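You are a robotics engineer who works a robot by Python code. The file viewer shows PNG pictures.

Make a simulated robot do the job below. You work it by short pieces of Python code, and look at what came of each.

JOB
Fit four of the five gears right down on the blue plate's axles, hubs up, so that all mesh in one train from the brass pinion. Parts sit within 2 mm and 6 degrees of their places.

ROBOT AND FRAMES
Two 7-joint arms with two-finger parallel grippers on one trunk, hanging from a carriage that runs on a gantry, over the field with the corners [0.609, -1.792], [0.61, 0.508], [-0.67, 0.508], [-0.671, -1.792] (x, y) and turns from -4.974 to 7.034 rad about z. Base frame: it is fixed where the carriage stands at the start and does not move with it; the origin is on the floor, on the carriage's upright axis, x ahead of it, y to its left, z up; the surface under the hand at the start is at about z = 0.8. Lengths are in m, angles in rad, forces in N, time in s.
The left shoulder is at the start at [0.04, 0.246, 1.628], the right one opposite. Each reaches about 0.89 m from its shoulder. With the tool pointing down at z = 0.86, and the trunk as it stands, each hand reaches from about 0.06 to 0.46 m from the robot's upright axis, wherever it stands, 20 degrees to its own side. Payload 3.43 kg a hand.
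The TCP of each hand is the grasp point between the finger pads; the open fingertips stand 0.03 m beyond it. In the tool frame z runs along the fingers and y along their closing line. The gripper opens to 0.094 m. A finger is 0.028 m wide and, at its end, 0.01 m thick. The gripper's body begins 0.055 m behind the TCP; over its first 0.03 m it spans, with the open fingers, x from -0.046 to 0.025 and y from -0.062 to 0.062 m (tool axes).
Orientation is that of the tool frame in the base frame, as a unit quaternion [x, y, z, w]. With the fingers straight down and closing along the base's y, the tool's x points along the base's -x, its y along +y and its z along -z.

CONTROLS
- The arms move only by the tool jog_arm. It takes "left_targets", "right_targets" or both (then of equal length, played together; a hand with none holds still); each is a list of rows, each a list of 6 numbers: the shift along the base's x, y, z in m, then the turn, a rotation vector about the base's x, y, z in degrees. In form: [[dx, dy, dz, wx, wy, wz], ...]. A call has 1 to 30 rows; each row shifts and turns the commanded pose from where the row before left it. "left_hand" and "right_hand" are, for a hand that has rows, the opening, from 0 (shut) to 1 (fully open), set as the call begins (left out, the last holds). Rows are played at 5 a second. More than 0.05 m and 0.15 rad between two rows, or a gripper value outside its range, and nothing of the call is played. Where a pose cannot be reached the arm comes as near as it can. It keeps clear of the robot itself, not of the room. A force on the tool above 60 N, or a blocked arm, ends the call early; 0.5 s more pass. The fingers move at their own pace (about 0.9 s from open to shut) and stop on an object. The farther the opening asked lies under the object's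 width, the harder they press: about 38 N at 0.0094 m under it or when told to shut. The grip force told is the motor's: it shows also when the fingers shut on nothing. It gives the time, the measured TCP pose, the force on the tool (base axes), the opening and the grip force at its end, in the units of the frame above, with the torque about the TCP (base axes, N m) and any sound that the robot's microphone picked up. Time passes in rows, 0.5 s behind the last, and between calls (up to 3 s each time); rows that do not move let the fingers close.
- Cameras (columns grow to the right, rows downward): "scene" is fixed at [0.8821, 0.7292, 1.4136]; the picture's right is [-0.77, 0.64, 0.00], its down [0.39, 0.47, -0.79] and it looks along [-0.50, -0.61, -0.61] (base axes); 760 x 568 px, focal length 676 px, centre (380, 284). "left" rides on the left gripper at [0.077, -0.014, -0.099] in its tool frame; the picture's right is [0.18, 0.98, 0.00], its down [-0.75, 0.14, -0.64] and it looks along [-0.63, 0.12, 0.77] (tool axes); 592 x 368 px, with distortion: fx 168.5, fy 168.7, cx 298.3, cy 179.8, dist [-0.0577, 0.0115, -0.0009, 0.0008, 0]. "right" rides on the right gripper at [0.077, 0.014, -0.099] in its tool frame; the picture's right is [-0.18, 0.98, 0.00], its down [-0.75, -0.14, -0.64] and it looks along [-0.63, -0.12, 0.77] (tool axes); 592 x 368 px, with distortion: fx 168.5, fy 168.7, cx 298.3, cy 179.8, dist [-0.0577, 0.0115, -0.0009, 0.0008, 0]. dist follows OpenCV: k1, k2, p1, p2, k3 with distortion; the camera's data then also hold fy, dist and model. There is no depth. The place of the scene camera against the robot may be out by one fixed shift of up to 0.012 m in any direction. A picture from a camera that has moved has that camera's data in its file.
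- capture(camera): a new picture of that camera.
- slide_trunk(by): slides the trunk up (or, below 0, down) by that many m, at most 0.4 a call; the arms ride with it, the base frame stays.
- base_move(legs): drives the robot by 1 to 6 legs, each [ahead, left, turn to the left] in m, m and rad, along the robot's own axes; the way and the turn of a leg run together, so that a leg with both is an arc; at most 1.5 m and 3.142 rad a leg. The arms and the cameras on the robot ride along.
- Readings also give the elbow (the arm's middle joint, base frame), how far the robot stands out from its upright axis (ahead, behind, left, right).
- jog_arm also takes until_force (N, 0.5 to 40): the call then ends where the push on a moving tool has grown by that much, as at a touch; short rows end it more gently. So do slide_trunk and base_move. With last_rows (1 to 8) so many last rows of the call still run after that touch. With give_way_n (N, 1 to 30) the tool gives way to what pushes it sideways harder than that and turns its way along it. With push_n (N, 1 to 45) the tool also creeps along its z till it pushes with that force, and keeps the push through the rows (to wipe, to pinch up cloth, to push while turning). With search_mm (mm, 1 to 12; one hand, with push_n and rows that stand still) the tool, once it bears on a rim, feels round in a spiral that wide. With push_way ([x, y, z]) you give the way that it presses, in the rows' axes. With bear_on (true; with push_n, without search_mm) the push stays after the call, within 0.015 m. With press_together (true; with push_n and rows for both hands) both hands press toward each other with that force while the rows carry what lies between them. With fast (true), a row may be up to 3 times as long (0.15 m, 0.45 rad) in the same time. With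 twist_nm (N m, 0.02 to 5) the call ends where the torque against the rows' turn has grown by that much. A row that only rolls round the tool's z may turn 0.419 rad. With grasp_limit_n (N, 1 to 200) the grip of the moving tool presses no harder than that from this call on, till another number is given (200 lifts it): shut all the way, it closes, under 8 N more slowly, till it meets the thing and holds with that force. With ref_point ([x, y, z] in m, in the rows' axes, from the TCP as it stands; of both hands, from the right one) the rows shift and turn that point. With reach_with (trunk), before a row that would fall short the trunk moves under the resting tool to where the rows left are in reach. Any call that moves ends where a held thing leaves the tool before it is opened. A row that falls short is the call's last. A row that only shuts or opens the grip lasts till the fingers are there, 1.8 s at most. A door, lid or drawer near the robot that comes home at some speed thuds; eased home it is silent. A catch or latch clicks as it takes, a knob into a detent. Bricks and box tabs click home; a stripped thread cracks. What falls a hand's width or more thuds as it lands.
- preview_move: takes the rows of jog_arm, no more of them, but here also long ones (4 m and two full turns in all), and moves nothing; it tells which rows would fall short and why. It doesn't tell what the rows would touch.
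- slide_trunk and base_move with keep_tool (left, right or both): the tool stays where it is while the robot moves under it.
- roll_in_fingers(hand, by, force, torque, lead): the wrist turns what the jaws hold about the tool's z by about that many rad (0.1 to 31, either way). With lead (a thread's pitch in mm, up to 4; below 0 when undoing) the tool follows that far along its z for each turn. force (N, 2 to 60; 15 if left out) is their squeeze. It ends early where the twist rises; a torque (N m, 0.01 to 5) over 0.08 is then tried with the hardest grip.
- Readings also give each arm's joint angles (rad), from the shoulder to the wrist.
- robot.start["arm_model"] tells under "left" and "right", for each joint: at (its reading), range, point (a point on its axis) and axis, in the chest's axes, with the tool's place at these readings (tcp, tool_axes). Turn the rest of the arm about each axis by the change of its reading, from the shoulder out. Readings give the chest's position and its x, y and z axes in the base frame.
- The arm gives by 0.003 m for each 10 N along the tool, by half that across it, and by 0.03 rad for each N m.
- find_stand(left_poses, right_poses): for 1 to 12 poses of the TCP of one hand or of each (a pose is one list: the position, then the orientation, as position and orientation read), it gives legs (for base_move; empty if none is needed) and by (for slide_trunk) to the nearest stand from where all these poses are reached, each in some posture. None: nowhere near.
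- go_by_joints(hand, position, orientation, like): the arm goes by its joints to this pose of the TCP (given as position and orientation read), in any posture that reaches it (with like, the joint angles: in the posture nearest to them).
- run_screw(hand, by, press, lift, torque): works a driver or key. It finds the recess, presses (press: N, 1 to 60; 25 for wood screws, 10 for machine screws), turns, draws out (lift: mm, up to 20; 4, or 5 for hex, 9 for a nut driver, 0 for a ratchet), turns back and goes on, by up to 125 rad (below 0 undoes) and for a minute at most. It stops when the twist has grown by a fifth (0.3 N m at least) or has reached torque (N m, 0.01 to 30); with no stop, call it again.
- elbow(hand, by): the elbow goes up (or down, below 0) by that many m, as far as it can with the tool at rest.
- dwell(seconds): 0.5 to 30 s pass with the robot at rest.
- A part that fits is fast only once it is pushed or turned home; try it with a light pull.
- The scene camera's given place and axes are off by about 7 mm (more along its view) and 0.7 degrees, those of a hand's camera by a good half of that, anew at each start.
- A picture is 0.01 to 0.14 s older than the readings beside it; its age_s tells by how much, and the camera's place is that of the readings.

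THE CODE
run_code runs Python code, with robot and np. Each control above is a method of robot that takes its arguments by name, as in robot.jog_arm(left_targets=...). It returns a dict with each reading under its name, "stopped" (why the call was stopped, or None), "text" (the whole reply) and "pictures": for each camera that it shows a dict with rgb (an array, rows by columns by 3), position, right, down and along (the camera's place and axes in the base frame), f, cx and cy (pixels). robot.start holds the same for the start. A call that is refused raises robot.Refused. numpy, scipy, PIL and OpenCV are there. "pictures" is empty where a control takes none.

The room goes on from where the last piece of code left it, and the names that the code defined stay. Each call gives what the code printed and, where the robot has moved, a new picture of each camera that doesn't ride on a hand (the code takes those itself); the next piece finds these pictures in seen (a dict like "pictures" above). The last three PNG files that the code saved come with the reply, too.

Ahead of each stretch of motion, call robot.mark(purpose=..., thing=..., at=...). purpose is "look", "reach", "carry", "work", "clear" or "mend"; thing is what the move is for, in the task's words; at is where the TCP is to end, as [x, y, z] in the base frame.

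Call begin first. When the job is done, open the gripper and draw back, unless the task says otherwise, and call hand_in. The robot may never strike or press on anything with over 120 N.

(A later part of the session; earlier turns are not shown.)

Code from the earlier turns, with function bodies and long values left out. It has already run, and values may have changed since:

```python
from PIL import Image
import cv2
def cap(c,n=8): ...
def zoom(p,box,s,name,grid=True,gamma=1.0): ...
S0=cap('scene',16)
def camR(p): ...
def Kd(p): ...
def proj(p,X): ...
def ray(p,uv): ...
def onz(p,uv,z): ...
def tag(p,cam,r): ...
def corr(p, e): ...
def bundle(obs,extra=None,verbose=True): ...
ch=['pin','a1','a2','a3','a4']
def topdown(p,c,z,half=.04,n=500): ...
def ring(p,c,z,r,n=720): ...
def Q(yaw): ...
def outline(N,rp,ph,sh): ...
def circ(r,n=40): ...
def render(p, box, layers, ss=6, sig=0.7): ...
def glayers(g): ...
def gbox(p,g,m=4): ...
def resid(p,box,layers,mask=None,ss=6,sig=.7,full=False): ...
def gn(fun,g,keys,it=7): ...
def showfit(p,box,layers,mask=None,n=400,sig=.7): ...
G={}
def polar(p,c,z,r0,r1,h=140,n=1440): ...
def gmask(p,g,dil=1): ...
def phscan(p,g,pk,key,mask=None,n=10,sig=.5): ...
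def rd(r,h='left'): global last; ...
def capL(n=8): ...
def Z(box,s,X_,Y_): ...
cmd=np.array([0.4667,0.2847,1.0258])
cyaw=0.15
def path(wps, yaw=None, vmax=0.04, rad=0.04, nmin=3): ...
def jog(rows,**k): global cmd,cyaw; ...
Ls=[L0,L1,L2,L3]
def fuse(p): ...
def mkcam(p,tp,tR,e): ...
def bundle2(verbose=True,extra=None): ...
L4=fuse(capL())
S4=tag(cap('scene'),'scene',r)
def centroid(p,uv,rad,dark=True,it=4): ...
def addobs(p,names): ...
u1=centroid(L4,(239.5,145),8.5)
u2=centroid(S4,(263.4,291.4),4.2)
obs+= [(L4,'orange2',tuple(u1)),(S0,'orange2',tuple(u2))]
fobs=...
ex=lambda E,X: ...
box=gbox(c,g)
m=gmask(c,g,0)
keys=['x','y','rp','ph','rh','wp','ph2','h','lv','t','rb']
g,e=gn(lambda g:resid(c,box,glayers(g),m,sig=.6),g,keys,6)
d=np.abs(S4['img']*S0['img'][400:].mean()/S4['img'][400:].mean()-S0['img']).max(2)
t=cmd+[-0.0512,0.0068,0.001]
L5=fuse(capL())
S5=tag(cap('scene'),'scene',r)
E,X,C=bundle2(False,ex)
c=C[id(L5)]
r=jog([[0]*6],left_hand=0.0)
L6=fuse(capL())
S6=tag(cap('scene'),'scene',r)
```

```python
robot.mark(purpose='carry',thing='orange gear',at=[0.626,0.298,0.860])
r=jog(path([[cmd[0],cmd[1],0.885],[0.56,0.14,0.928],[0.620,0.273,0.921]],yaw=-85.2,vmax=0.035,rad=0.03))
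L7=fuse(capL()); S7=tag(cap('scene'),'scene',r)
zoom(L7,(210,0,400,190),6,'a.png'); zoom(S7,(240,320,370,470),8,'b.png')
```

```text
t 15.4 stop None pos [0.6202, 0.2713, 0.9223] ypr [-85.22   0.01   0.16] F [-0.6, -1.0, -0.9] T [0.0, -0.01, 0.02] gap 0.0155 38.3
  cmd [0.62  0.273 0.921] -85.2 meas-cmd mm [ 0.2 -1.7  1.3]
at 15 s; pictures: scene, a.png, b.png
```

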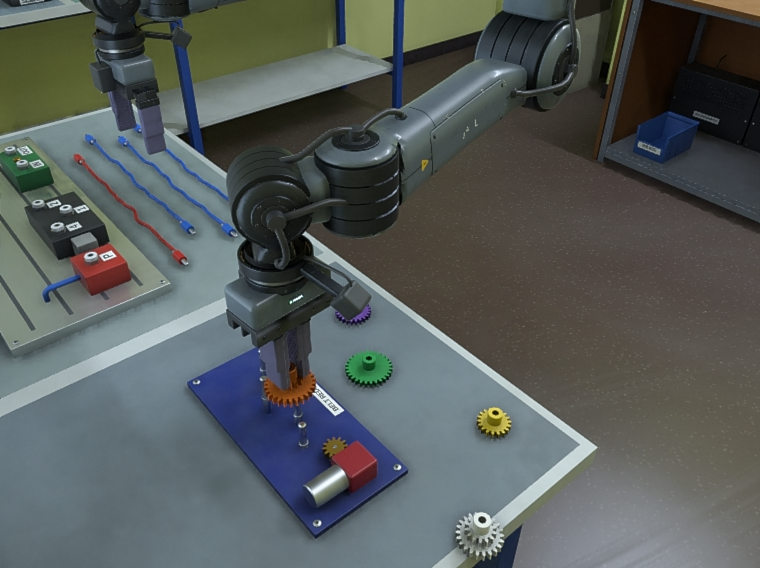

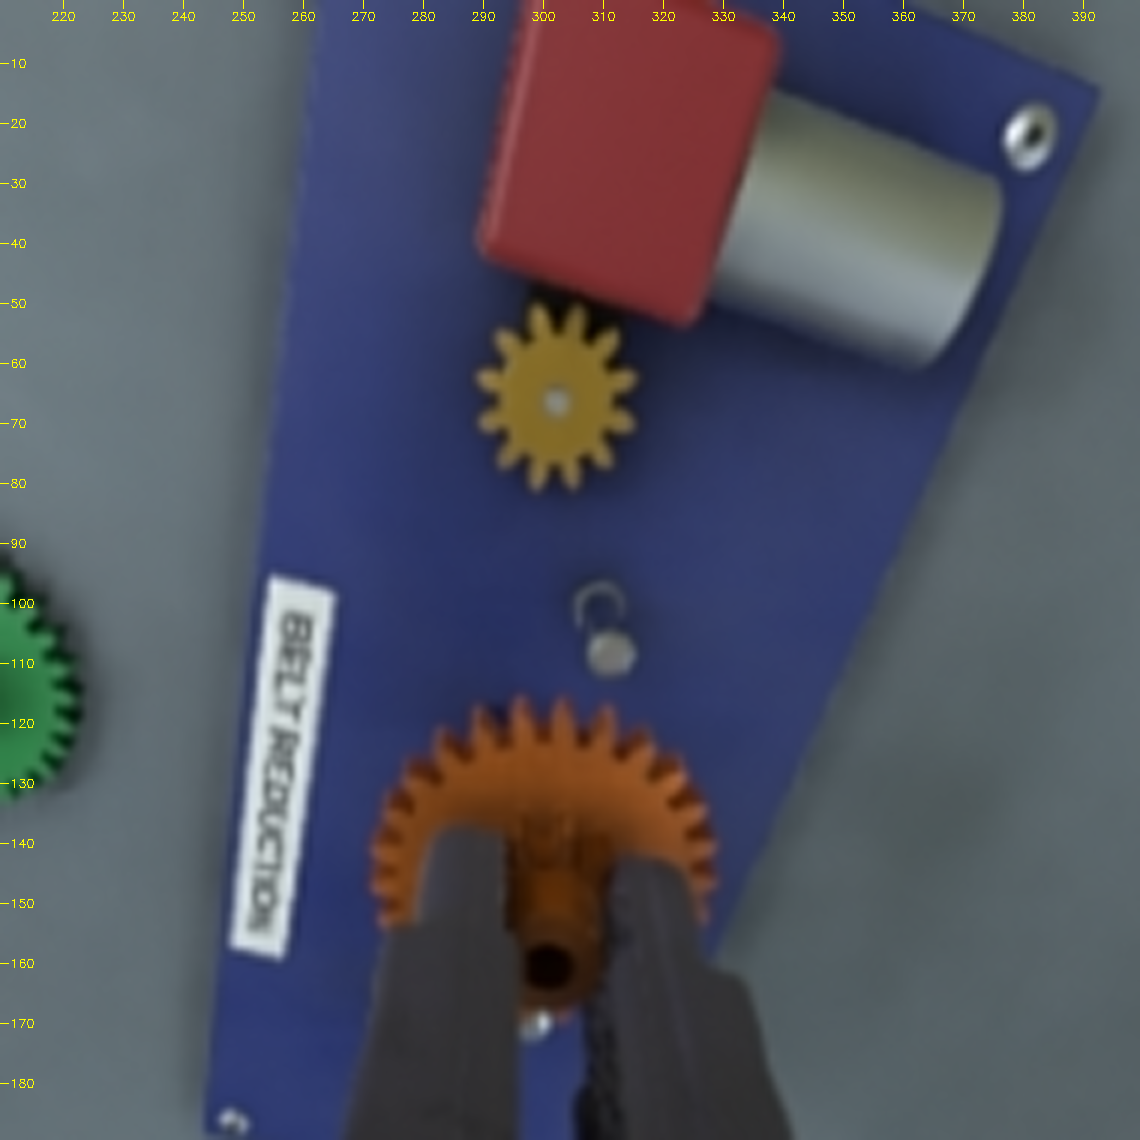

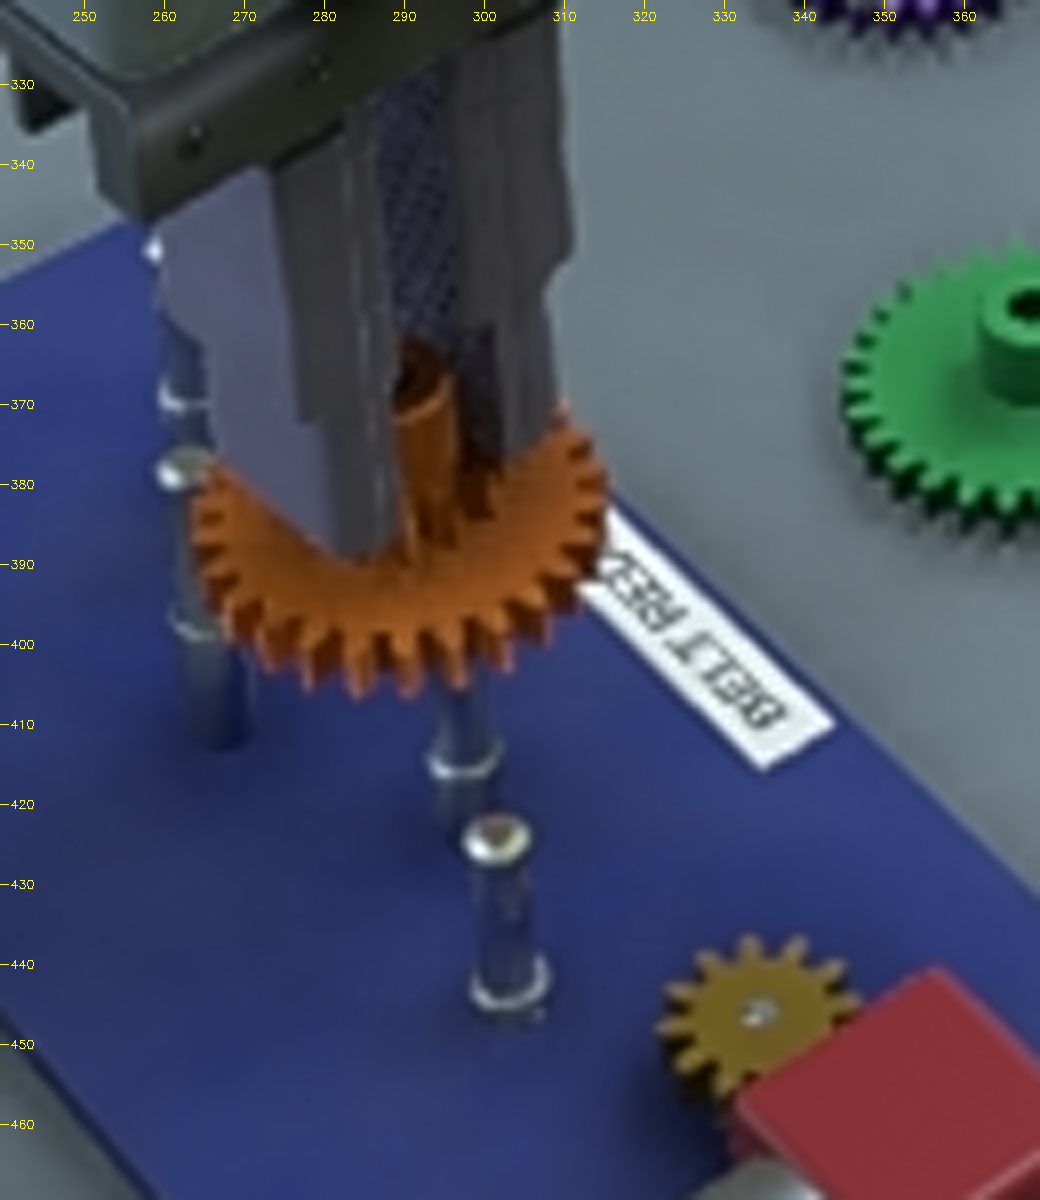

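```python
addobs(L7,['a1','sD','green','purple','sA'])
obs.append((L7,'pin',Z((210,0),6,557,402)))
E,X,C=bundle2(True,ex); c=C[id(L7)]; print('TCP',c['TP'],'cmd',cmd)
for a,b in zip(ch,ch[1:]): print(a,b,np.linalg.norm((X[a]-X[b])[:2]))
def fmask(p,c,gap):
    # True where no finger is
    m=np.zeros(p['img'].shape[:2],np.uint8)
    for s_ in (1,-1):
        for z0,z1,th in [(.008,.0305,.0115),(-.06,.012,.018)]:
            pts=np.array([[x,s_*y,z] for x in(-.0145,.0145) for y in(gap/2-.0005,gap/2+th) for z in(z0,z1)])
            uv=proj(p,pts@c['TR'].T+c['TP']); cv2.fillConvexPoly(m,cv2.convexHull(np.round(uv).astype(np.int32)),1)
    return cv2.dilate(m,np.ones((3,3),np.uint8))==0
def fitviews(views,g,keys,name='a.png',scan=(),it=7):
    V=[(p,gbox(p,g),gmask(p,g,dil)&(m if m is not None else True),sig) for p,m,sig,dil in views]
    fun=lambda g:np.concatenate([resid(p,b,glayers(g),m,sig=sg) for p,b,m,sg in V])
    g=dict(g)
    for pk in scan:
        N=g['N' if pk=='ph' else 'N2']; g[pk]=min((np.sum(fun({**g,pk:ph})**2),ph) for ph in np.arange(10)*36/N)[1]
    g,e=gn(fun,g,keys,it); print('rms',round(e,2),{k:round(float(g[k]),2) for k in keys})
    if name: Image.fromarray(np.hstack([showfit(p,b,glayers(g),m,sig=sg) for p,b,m,sg in V])).save(name)
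    return g
sc=corr(S7,E['scene'])
g={**G['orange'],'x':c['TP'][0]*1e3,'y':c['TP'][1]*1e3+.5,'z':c['TP'][2]*1e3-17,'ph':16.1,'ph2':32.2,'rp':25.8,'rp2':11.9,'h':14,'lv':9.6,'t':8,'wp':1.4,'rh':8.6,'rb':3.8,'tx':0,'ty':0}
views=[(c,fmask(c,c,.0155),.6,1),(sc,fmask(sc,c,.0155),.5,1)]
g=fitviews(views,g,['x','y','z','ph','rp','t','wp'])
g2=fitviews(views,g,['x','y','z','ph','rp','t','wp','tx','ty','lv'],None)
print('gear-TCP',np.array([g['x'],g['y'],g['z']])-c['TP']*1e3)
# pinion
def pinphase(c):
    a,v=ring(c,X['pin'],X['pin'][2]-.001,.0122); v=v[:,0]-v[:,2]; return np.degrees(np.angle(np.sum((v-v.mean())*np.exp(12j*a)))/12)
pp=pinphase(c); print('pinion',pp)
def need(A,NA,phA,B,NB):
    th=np.degrees(np.arctan2(B[1]-A[1],B[0]-A[0])); uA=(th-phA)*NA/360
    return (th+180-(0.5-uA)*360/NB)%(360/NB)
print('need',need(X['pin'],12,pp,X['a1'],26),'have',g['ph']%(360/26))
```

```text
a1 [310.8622 109.1297] [311.2947 108.4744]
sD [381.2022  22.095 ] [380.6749  22.68  ]
green [193.4293 116.762 ] [193.4838 116.3874]
purple [166.0799 171.0891] [167.2592 167.5526]
sA [248.9372 186.9308] [248.2503 187.2059]
cost 56.73688629778381 246 107 finger [0.0132 0.0298]
scene [ 0.0014 -0.0045  0.0145  0.0045 -0.0084 -0.0025] [0.0024 0.0022 0.0019 0.0026 0.0028 0.0027]
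left [-0.0023  0.0011 -0.0032 -0.      0.003  -0.0076] [0.0004 0.0006 0.0008 0.002  0.0018 0.0022]
right [ 0.0032 -0.005   0.0091 -0.0014  0.0033  0.0028] [0.0014 0.002  0.0017 0.0038 0.0032 0.0026]
a1 [0.6258 0.2979 0.8409] [0.0006 0.0005 0.0011]
a2 [0.6114 0.2674 0.8504] [0.0006 0.0006 0.001 ]
a3 [0.6289 0.2297 0.8605] [0.0006 0.0006 0.001 ]
a4 [0.6062 0.1901 0.8605] [0.0005 0.0006 0.001 ]
green [0.4924 0.2482 0.82  ] [0.0005 0.0005 0.001 ]
orange [0.5792 0.0569 0.8296] [0.0005 0.0006 0.001 ]
orange2 [0.5271 0.0633 0.8296] [0.0004 0.0006 0.001 ]
pin [0.6072 0.3306 0.8204] [0.0006 0.0006 0.0011]
purple [0.4395 0.1489 0.8199] [0.0005 0.0006 0.001 ]
sA [0.5661 0.1356 0.8069] [0.0004 0.0004 0.001 ]
sB [0.6718 0.1351 0.807 ] [0.0005 0.0006 0.001 ]
sC [0.566  0.3863 0.8068] [0.0008 0.0007 0.001 ]
sD [0.6716 0.3857 0.8068] [0.0008 0.0007 0.001 ]
white [0.5554 0.4974 0.8296] [0.0009 0.0008 0.001 ]
yellow [0.4379 0.4092 0.82  ] [0.0008 0.0007 0.001 ]
[[ 0.3  0.   0.1  0.5 -0.8 -0.8]
 [-0.5  0.3 -0.2  0.8  1.2  0.3]
 [-0.3 -0.4  0.4 -0.  -0.1 -0.7]
 [ 0.2  0.3  0.2  0.1 -0.4 -0.6]
 [-0.2 -0.5 -0.3 -0.2 -0.2 -0.1]
 [ 0.5  0.2 -0.3 -0.2  1.   0.7]
 [ 0.1 -0.1  0.5  0.   0.7  1. ]]
TCP [0.6207 0.2719 0.9221] cmd [0.62  0.273 0.921]
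pin a1 0.03757590340539061
a1 a2 0.033796668713796836
a2 a3 0.041527045414553265
a3 a4 0.045602712545674134
rms 14.48 {'x': 620.37, 'y': 272.36, 'z': 904.84, 'ph': 15.27, 'rp': 25.44, 't': 6.85, 'wp': 1.43}
rms 13.15 {'x': 620.56, 'y': 272.28, 'z': 903.65, 'ph': 15.25, 'rp': 25.34, 't': 6.71, 'wp': 1.46, 'tx': 0.13, 'ty': 0.35, 'lv': 8.37}
gear-TCP [ -0.2931   0.4645 -17.2245]
pinion -0.2629384667423454
need 2.1188391947243446 have 1.4244339352321802
at 15 s; pictures: a.png
```

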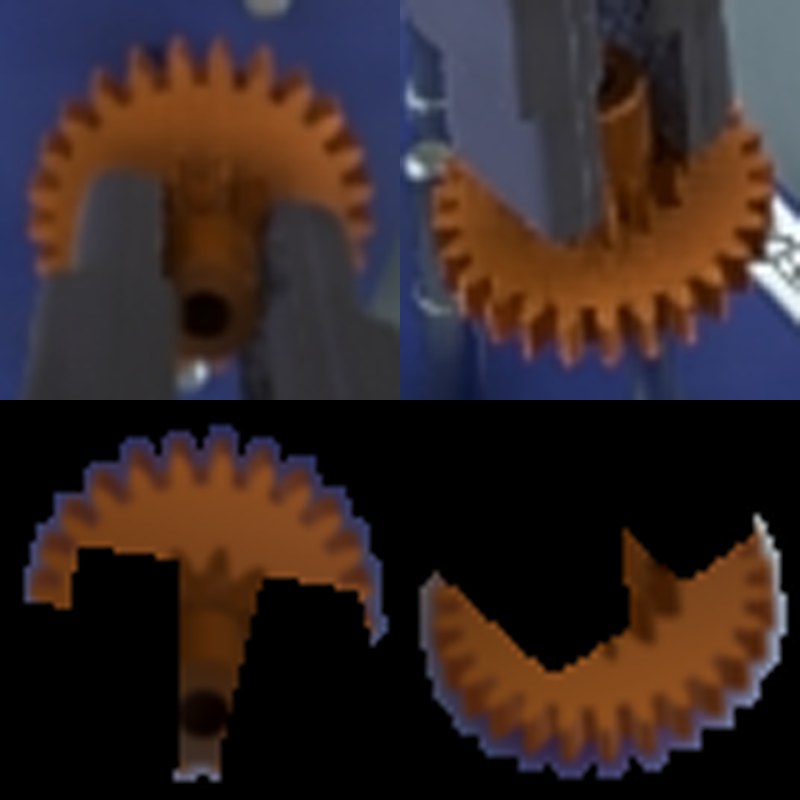

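```python
obs[:]=[o for o in obs if not(o[0] is L7 and o[1]=='purple')]
robot.mark(purpose='carry',thing='orange gear',at=[0.626,0.298,0.860])
t=cmd+[0.0054,0.0256,-0.0285]
r=jog(path([t+[0,0,0.012],t],yaw=cyaw+0.7,vmax=0.015,rad=.01))
L8=fuse(capL()); S8=tag(cap('scene'),'scene',r)
zoom(L8,(210,0,400,190),6,'b.png'); zoom(S8,(240,340,370,480),8,'c.png')
addobs(L8,['sD','green','sA'])
def pinobs(p):
    c=mkcam(p,p['fp'],p['fR'],E['left']); uv=proj(c,X['pin'])[0]
    q={'img':np.repeat(p['img'][...,2:3],3,2)}; u=centroid(q,uv,4.5,dark=False); print('pin',uv,u); obs.append((p,'pin',tuple(u)))
pinobs(L8)
E,X,C=bundle2(False,ex); c=C[id(L8)]; print('TCP',c['TP'],'cmd',cmd)
def res(p):
    print([(o[1],(proj(C[id(p)],X[o[1]])[0]-o[2]).round(1)) for o in obs if o[0] is p])
res(L7);res(L8)
sc=corr(S8,E['scene'])
g={**g,'x':c['TP'][0]*1e3-.3,'y':c['TP'][1]*1e3+.5,'z':c['TP'][2]*1e3-17.2,'ph':16}
views=[(c,fmask(c,c,.0155),.6,1),(sc,fmask(sc,c,.0155),.5,1)]
g=fitviews(views,g,['x','y','z','ph','rp','t','wp'])
print('gear-TCP',np.array([g['x'],g['y'],g['z']])-c['TP']*1e3,'a1-gear',X['a1']*1e3-[g['x'],g['y'],g['z']-31.5])
pp=pinphase(c); print('pinion',pp,'need',need(X['pin'],12,pp,X['a1'],26),'have',g['ph']%(360/26))
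```

```text
t 16.7 stop None pos [0.6255, 0.2984, 0.8933] ypr [-84.89  -0.08   0.08] F [0.0, 1.0, 0.3] T [0.01, 0.04, -0.04] gap 0.0155 38.1
  cmd [0.6254 0.2986 0.8925] -84.5 meas-cmd mm [ 0.1 -0.2  0.8]
sD [373.9284  54.5108] [374.7894  52.354 ]
green [180.0137 145.2576] [180.3926 142.7963]
sA [240.6453 208.5365] [238.1037 216.598 ]
pin [290.8659  99.0166] [291.1292  97.0916]
TCP [0.6254 0.2975 0.8926] cmd [0.6254 0.2986 0.8925]
[('a1', array([-0.2,  0.2])), ('sD', array([ 0.2, -0.2])), ('green', array([ 0.2, -0.1])), ('sA', array([ 0.2, -0.1])), ('pin', array([-0.3, -0. ]))]
[('sD', array([-0. ,  0.1])), ('green', array([-0.6,  0.8])), ('sA', array([ 2. , -8.5])), ('pin', array([0., 0.]))]
rms 10.78 {'x': 625.18, 'y': 298.04, 'z': 875.58, 'ph': 16.09, 'rp': 25.52, 't': 6.28, 'wp': 1.76}
gear-TCP [ -0.2203   0.5602 -16.996 ] a1-gear [ 0.5025  0.5229 -3.5034]
pinion -0.019220103103426013 need 2.0428290303912178 have 2.240058683750764
at 17 s; pictures: scene, b.png, c.png, a.png
```

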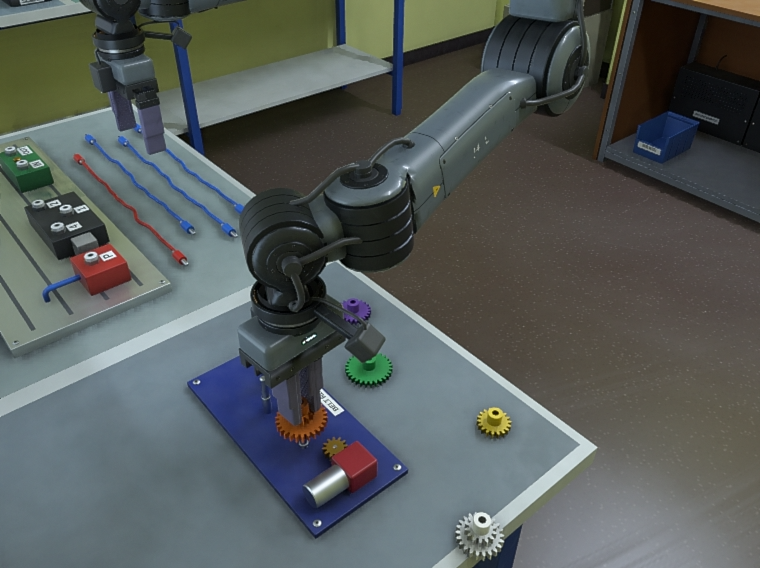

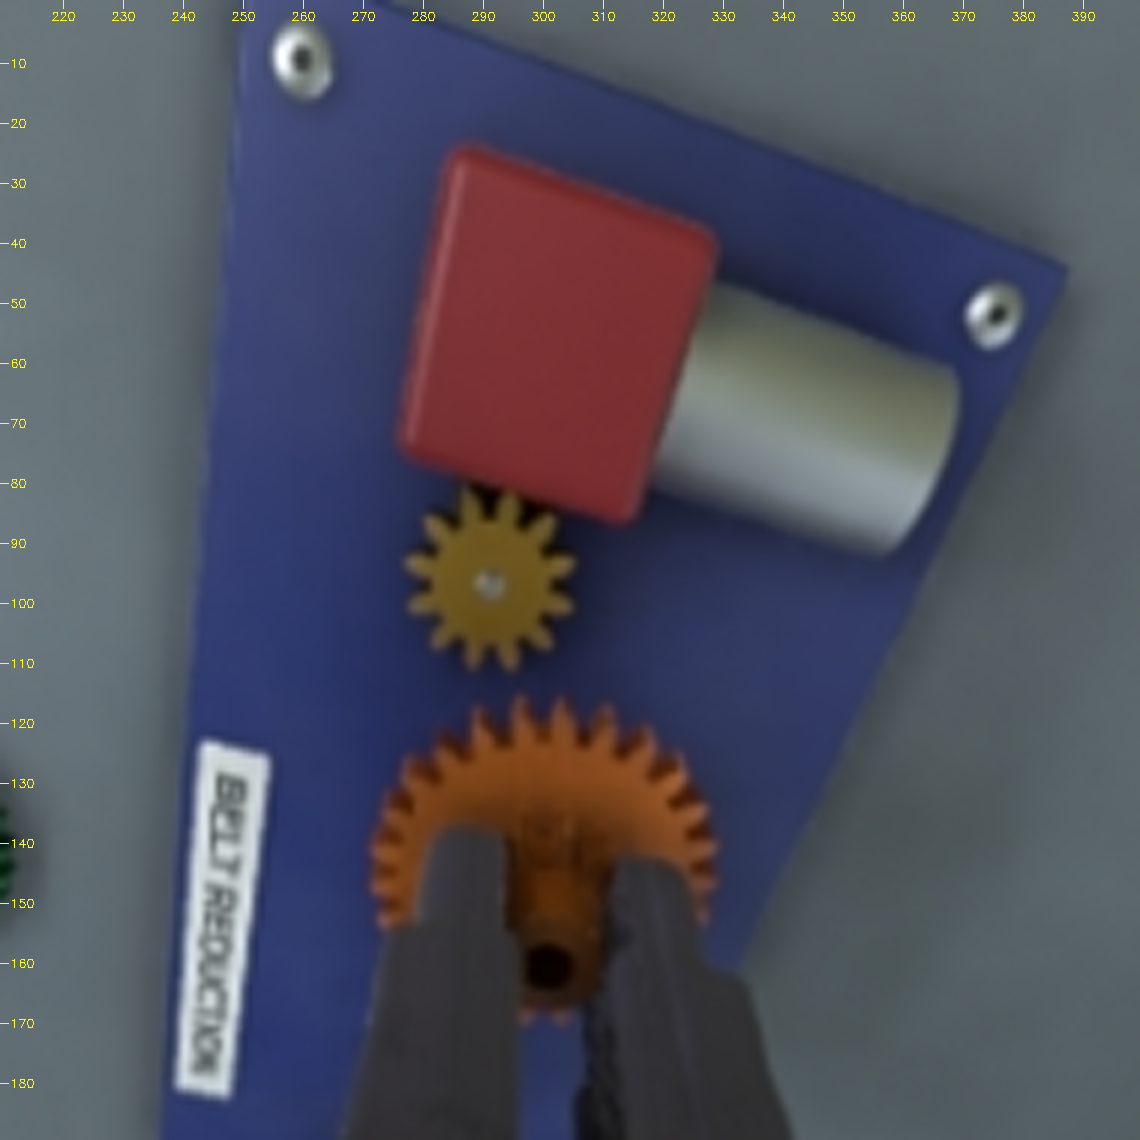

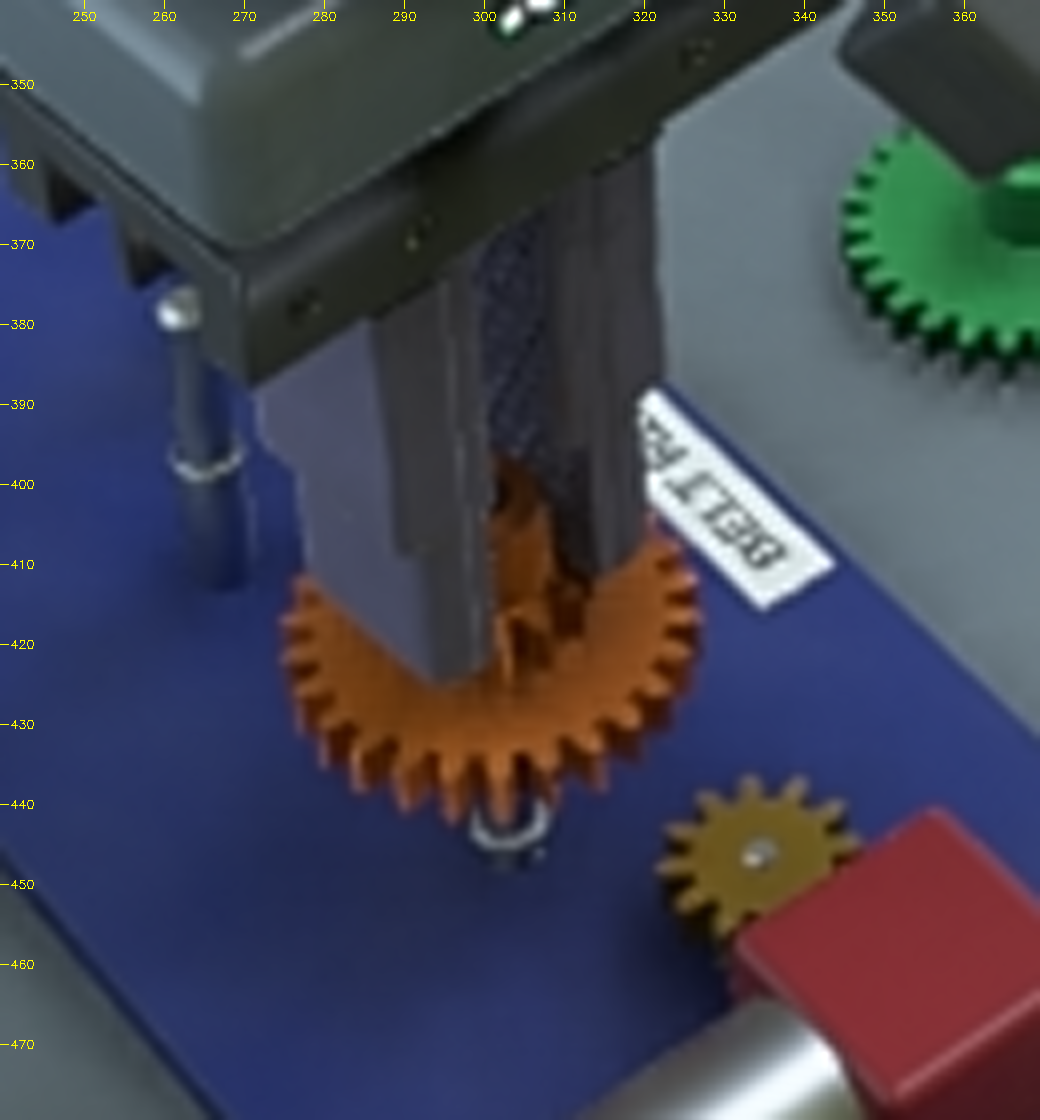

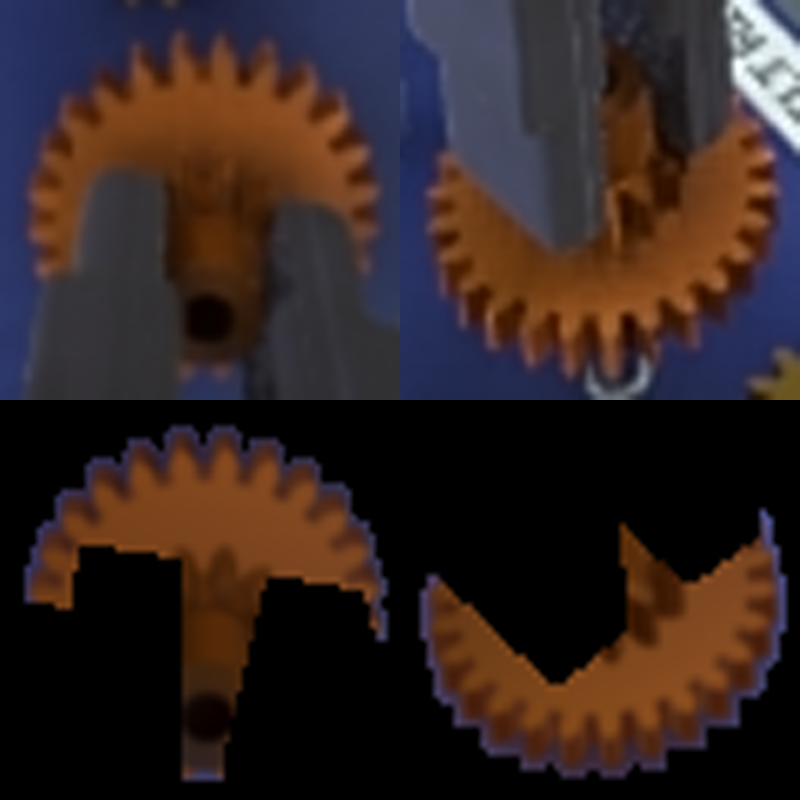

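```python
obs[:]=[o for o in obs if not(o[0] is L8 and o[1]=='sA')]
obs.append((L8,'sC',Z((210,0),6,303,61)))
E,X,C=bundle2(False,ex); c=C[id(L8)]; print('TCP',c['TP'],'cmd',cmd)
for p in Ls+[S0]: res(p)
sc=corr(S8,E['scene'])
views=[(c,fmask(c,c,.0155),.6,1),(sc,fmask(sc,c,.0155),.5,1)]
g=fitviews(views,g,['x','y','z','ph','rp','t','wp'],None)
print('gear-TCP',np.array([g['x'],g['y'],g['z']])-c['TP']*1e3,'a1-gear',X['a1']*1e3-[g['x'],g['y'],g['z']-31.5])
pp=pinphase(c); print('pinion',pp,'need',need(X['pin'],12,pp,X['a1'],26),'have',g['ph']%(360/26))
```

```text
TCP [0.6253 0.2975 0.8934] cmd [0.6254 0.2986 0.8925]
[('green', array([ 0.1, -0.1])), ('yellow', array([-0. ,  0.2])), ('white', array([-0.1,  0.2])), ('a4', array([0.1, 0.1])), ('a3', array([-0.1, -0. ])), ('a2', array([0.1, 0.1])), ('a1', array([-0. , -0.1])), ('pin', array([-0.1,  0.1])), ('sC', array([0. , 0.2])), ('sB', array([-0.1, -0.2]))]
[('purple', array([-0.1,  0. ])), ('green', array([ 0.1, -0. ])), ('yellow', array([-0., -0.])), ('orange', array([ 0.1, -0.1])), ('white', array([ 0.1, -0.1])), ('a4', array([-0.2,  0. ])), ('a3', array([0.1, 0.1])), ('a2', array([ 0.1, -0. ])), ('a1', array([ 0.2, -0. ])), ('pin', array([ 0.1, -0.1])), ('sA', array([-0.2, -0.1])), ('sC', array([-0.1,  0.3]))]
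[('purple', array([-0., -0.])), ('green', array([ 0., -0.])), ('yellow', array([-0.,  0.])), ('orange', array([-0.1, -0.1])), ('white', array([ 0.1, -0.1])), ('a3', array([-0., -0.])), ('a2', array([-0.1, -0.1])), ('a1', array([0.1, 0.1])), ('pin', array([-0. ,  0.2])), ('sA', array([-0.1, -0.1])), ('sC', array([0.2, 0.2]))]
[('orange', array([0.1, 0. ])), ('sA', array([-0.1, -0.1])), ('sB', array([0.2, 0.2]))]
[('sA', array([-0.1,  0.1])), ('sB', array([0., 0.])), ('orange2', array([-0.1, -0.2]))]
[('orange2', array([0.1, 0.2])), ('sA', array([ 0.2, -0. ])), ('sB', array([-0.2, -0.3]))]
[('a1', array([-0.1,  0.2])), ('sD', array([ 0.2, -0.1])), ('green', array([ 0. , -0.1])), ('sA', array([ 0.4, -0.3])), ('pin', array([-0.3,  0.1]))]
[('sD', array([-0.1,  0.1])), ('green', array([-0.1,  0.5])), ('pin', array([ 0.2, -0.1])), ('sC', array([-0.1, -0.1]))]
[('orange', array([-0. ,  0.1])), ('purple', array([0. , 0.1])), ('green', array([0.1, 0.2])), ('yellow', array([ 0.1, -0. ])), ('white', array([-0.1,  0. ])), ('pin', array([0.1, 0. ])), ('a4', array([0., 0.])), ('a3', array([0., 0.])), ('a2', array([-0.,  0.])), ('a1', array([0. , 0.2])), ('sA', array([-0.,  0.])), ('sB', array([-0.1,  0.1])), ('sC', array([-0.1, -0.2])), ('sD', array([-0. , -0.2])), ('orange2', array([ 0., -0.]))]
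rms 10.68 {'x': 625.25, 'y': 297.4, 'z': 874.84, 'ph': 16.1, 'rp': 25.66, 't': 5.97, 'wp': 1.82}
gear-TCP [ -0.0291  -0.1005 -18.5118] a1-gear [ 0.6307  1.0715 -2.9637]
pinion -0.07834564182340144 need 2.3374783563718182 have 2.251957005208787
at 17 s; pictures: none, as the robot has not moved
```

```python
robot.mark(purpose='carry',thing='orange gear',at=[0.626,0.298,0.860])
rows=[[0.0007,0.0007,-0.001,0,0,0],[0,0,-0.0015,0,0,0],[0,0,-0.002,0,0,0],[0,0,-0.002,0,0,0]]+[[0,0,-0.004,0,0,0]]*4+[[0,0,-0.002,0,0,0]]*7
r=jog(rows,until_force=7)
L9=fuse(capL()); S9=tag(cap('scene'),'scene',r)
zoom(L9,(230,50,380,190),8,'b.png'); zoom(S9,(240,360,370,490),8,'c.png')
```

```text
t 20.2 stop stopped in row 15 (left hand): the force on the tool changed by as much as was asked; the commanded pose now lies on the row's line, as far along as the tool got pos [0.6269, 0.299, 0.8616] ypr [-84.73  -0.32   0.18] F [3.0, -0.5, 0.3] T [0.02, -0.12, -0.01] gap 0.0155 38.5
  cmd [0.6261 0.2993 0.856 ] -84.5 meas-cmd mm [ 0.8 -0.3  5.6]
at 20 s; pictures: scene, b.png, c.png
```

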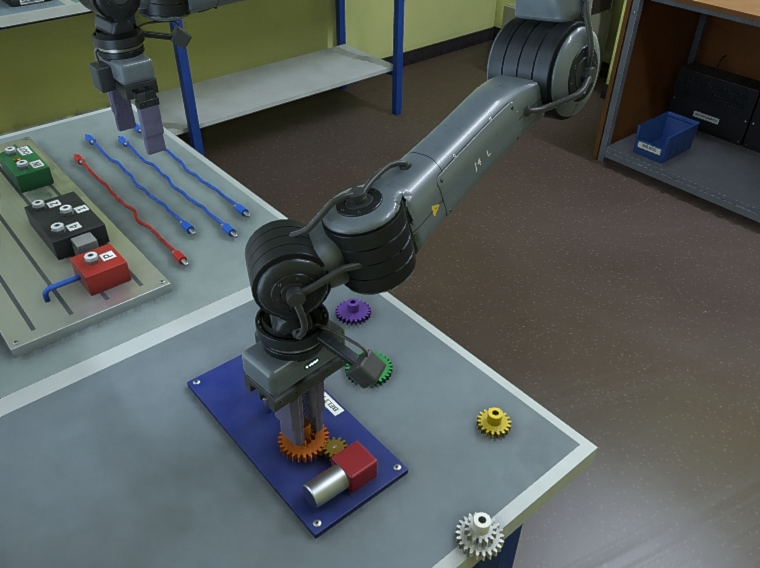

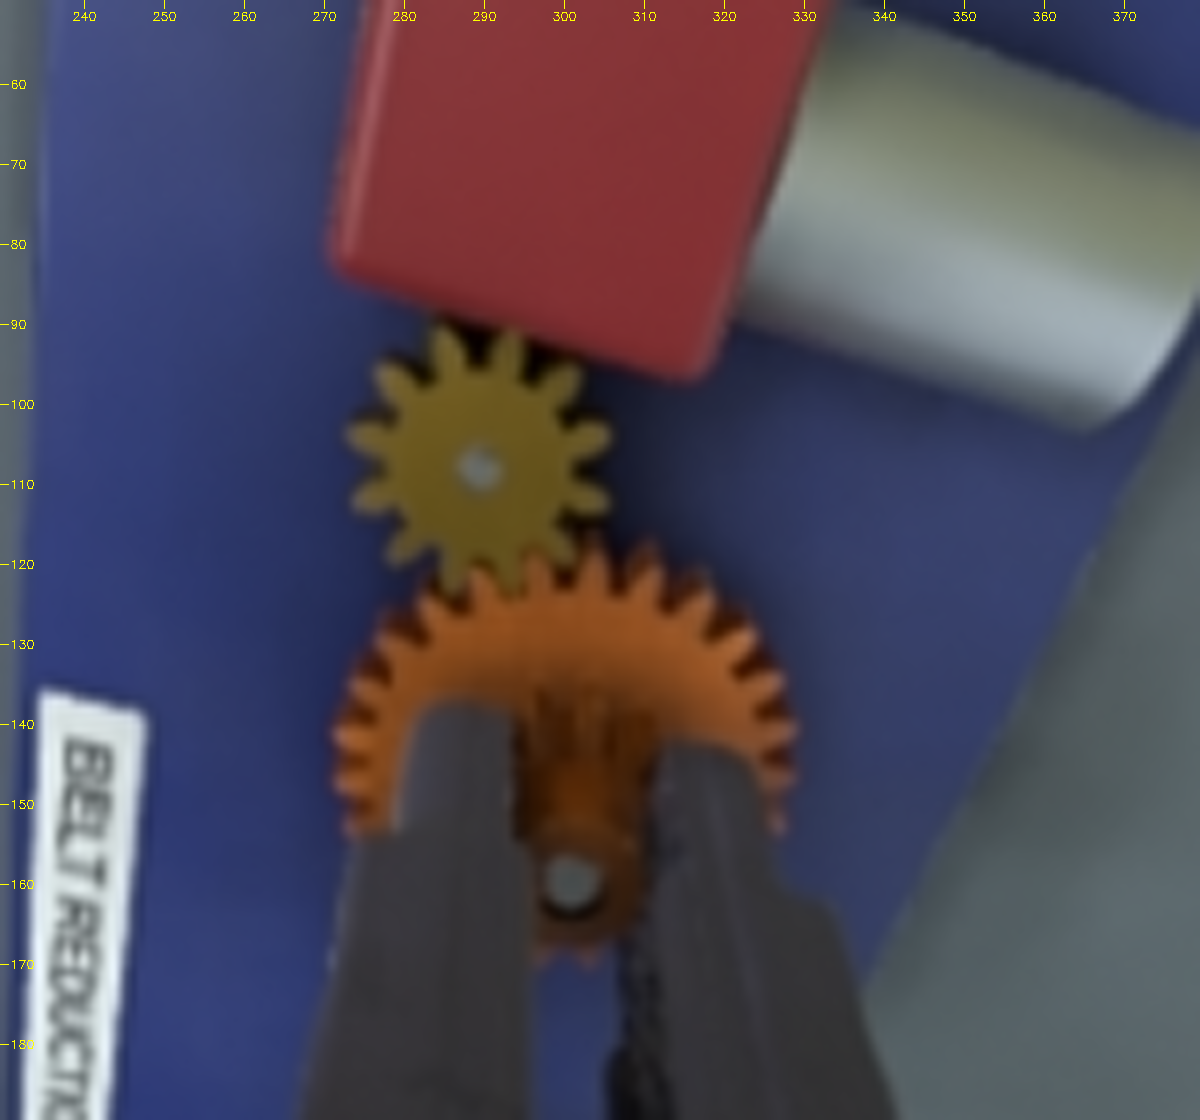

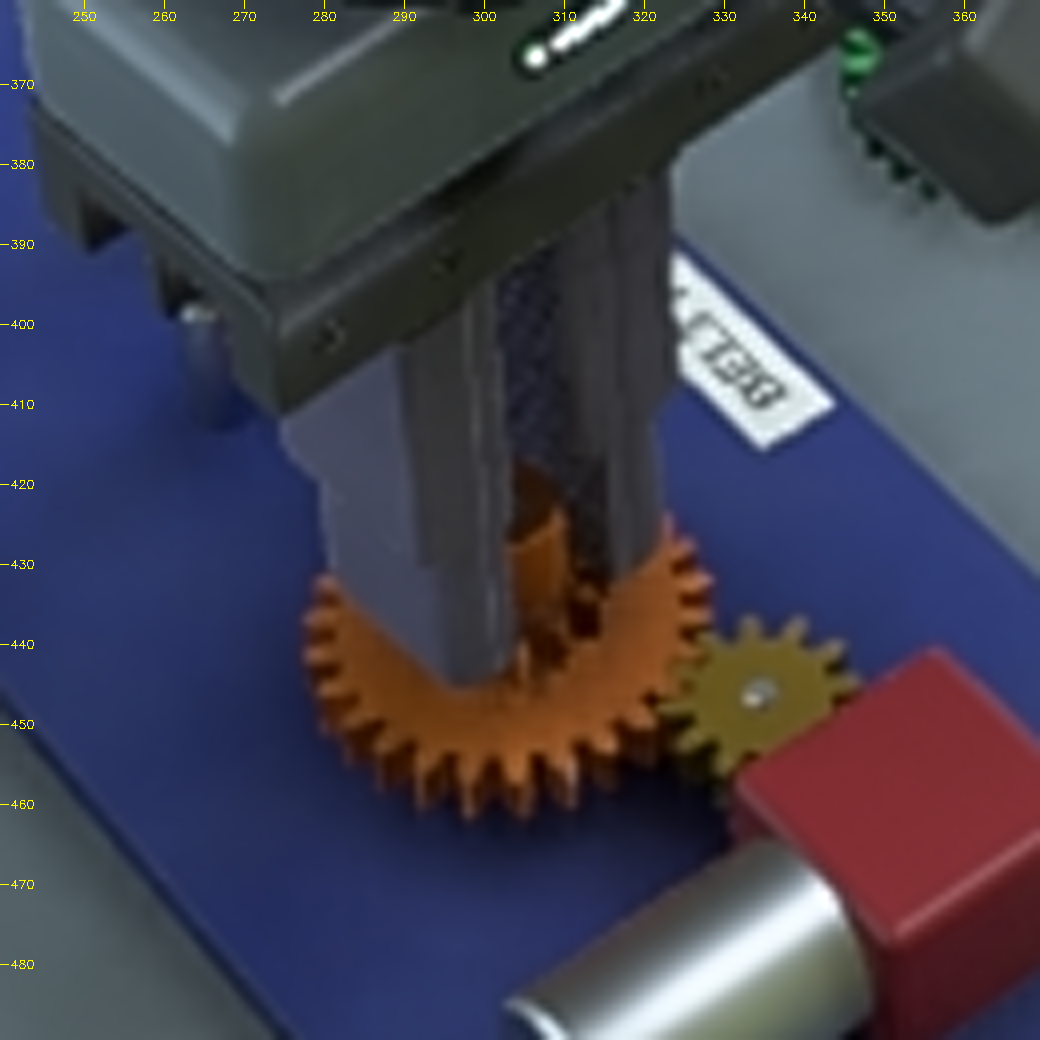

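```python
print(L9['fp'])
cmd[2]=L9['fp'][2]
robot.mark(purpose='clear',thing='orange gear',at=[0.626,0.299,0.90])
r=jog([[0]*6],left_hand=0.38)
L10=fuse(capL())
robot.mark(purpose='reach',thing='white gear',at=[0.5555,0.498,0.848])
r=jog(path([[cmd[0],cmd[1],0.915],[0.5555,0.498,0.915],[0.5555,0.498,0.885]],yaw=-90,vmax=0.04,rad=0.03))
L11=fuse(capL()); S11=tag(cap('scene'),'scene',r)
zoom(L10,(230,50,380,190),6,'a.png'); zoom(L11,(200,50,400,220),6,'b.png'); zoom(S11,(240,360,540,568),5,'c.png')
```

```text
[0.6263 0.2994 0.8614]
t 21.0 stop None pos [0.6249, 0.2978, 0.8624] ypr [-84.73  -0.32   0.18] F [0.4, 0.1, -0.6] T [0.01, 0.01, 0.0] gap 0.0357 0.0
  cmd [0.6261 0.2993 0.8614] -84.5 meas-cmd mm [-1.2 -1.5  1. ]
t 23.4 stop None pos [0.5545, 0.5001, 0.8851] ypr [-90.    -0.08  -0.08] F [0.3, -0.2, -0.4] T [-0.02, 0.01, -0.02] gap 0.0357 0.0
  cmd [0.5555 0.498  0.885 ] -90.0 meas-cmd mm [-1.   2.1  0.1]
at 23 s; pictures: scene, a.png, b.png, c.png
```

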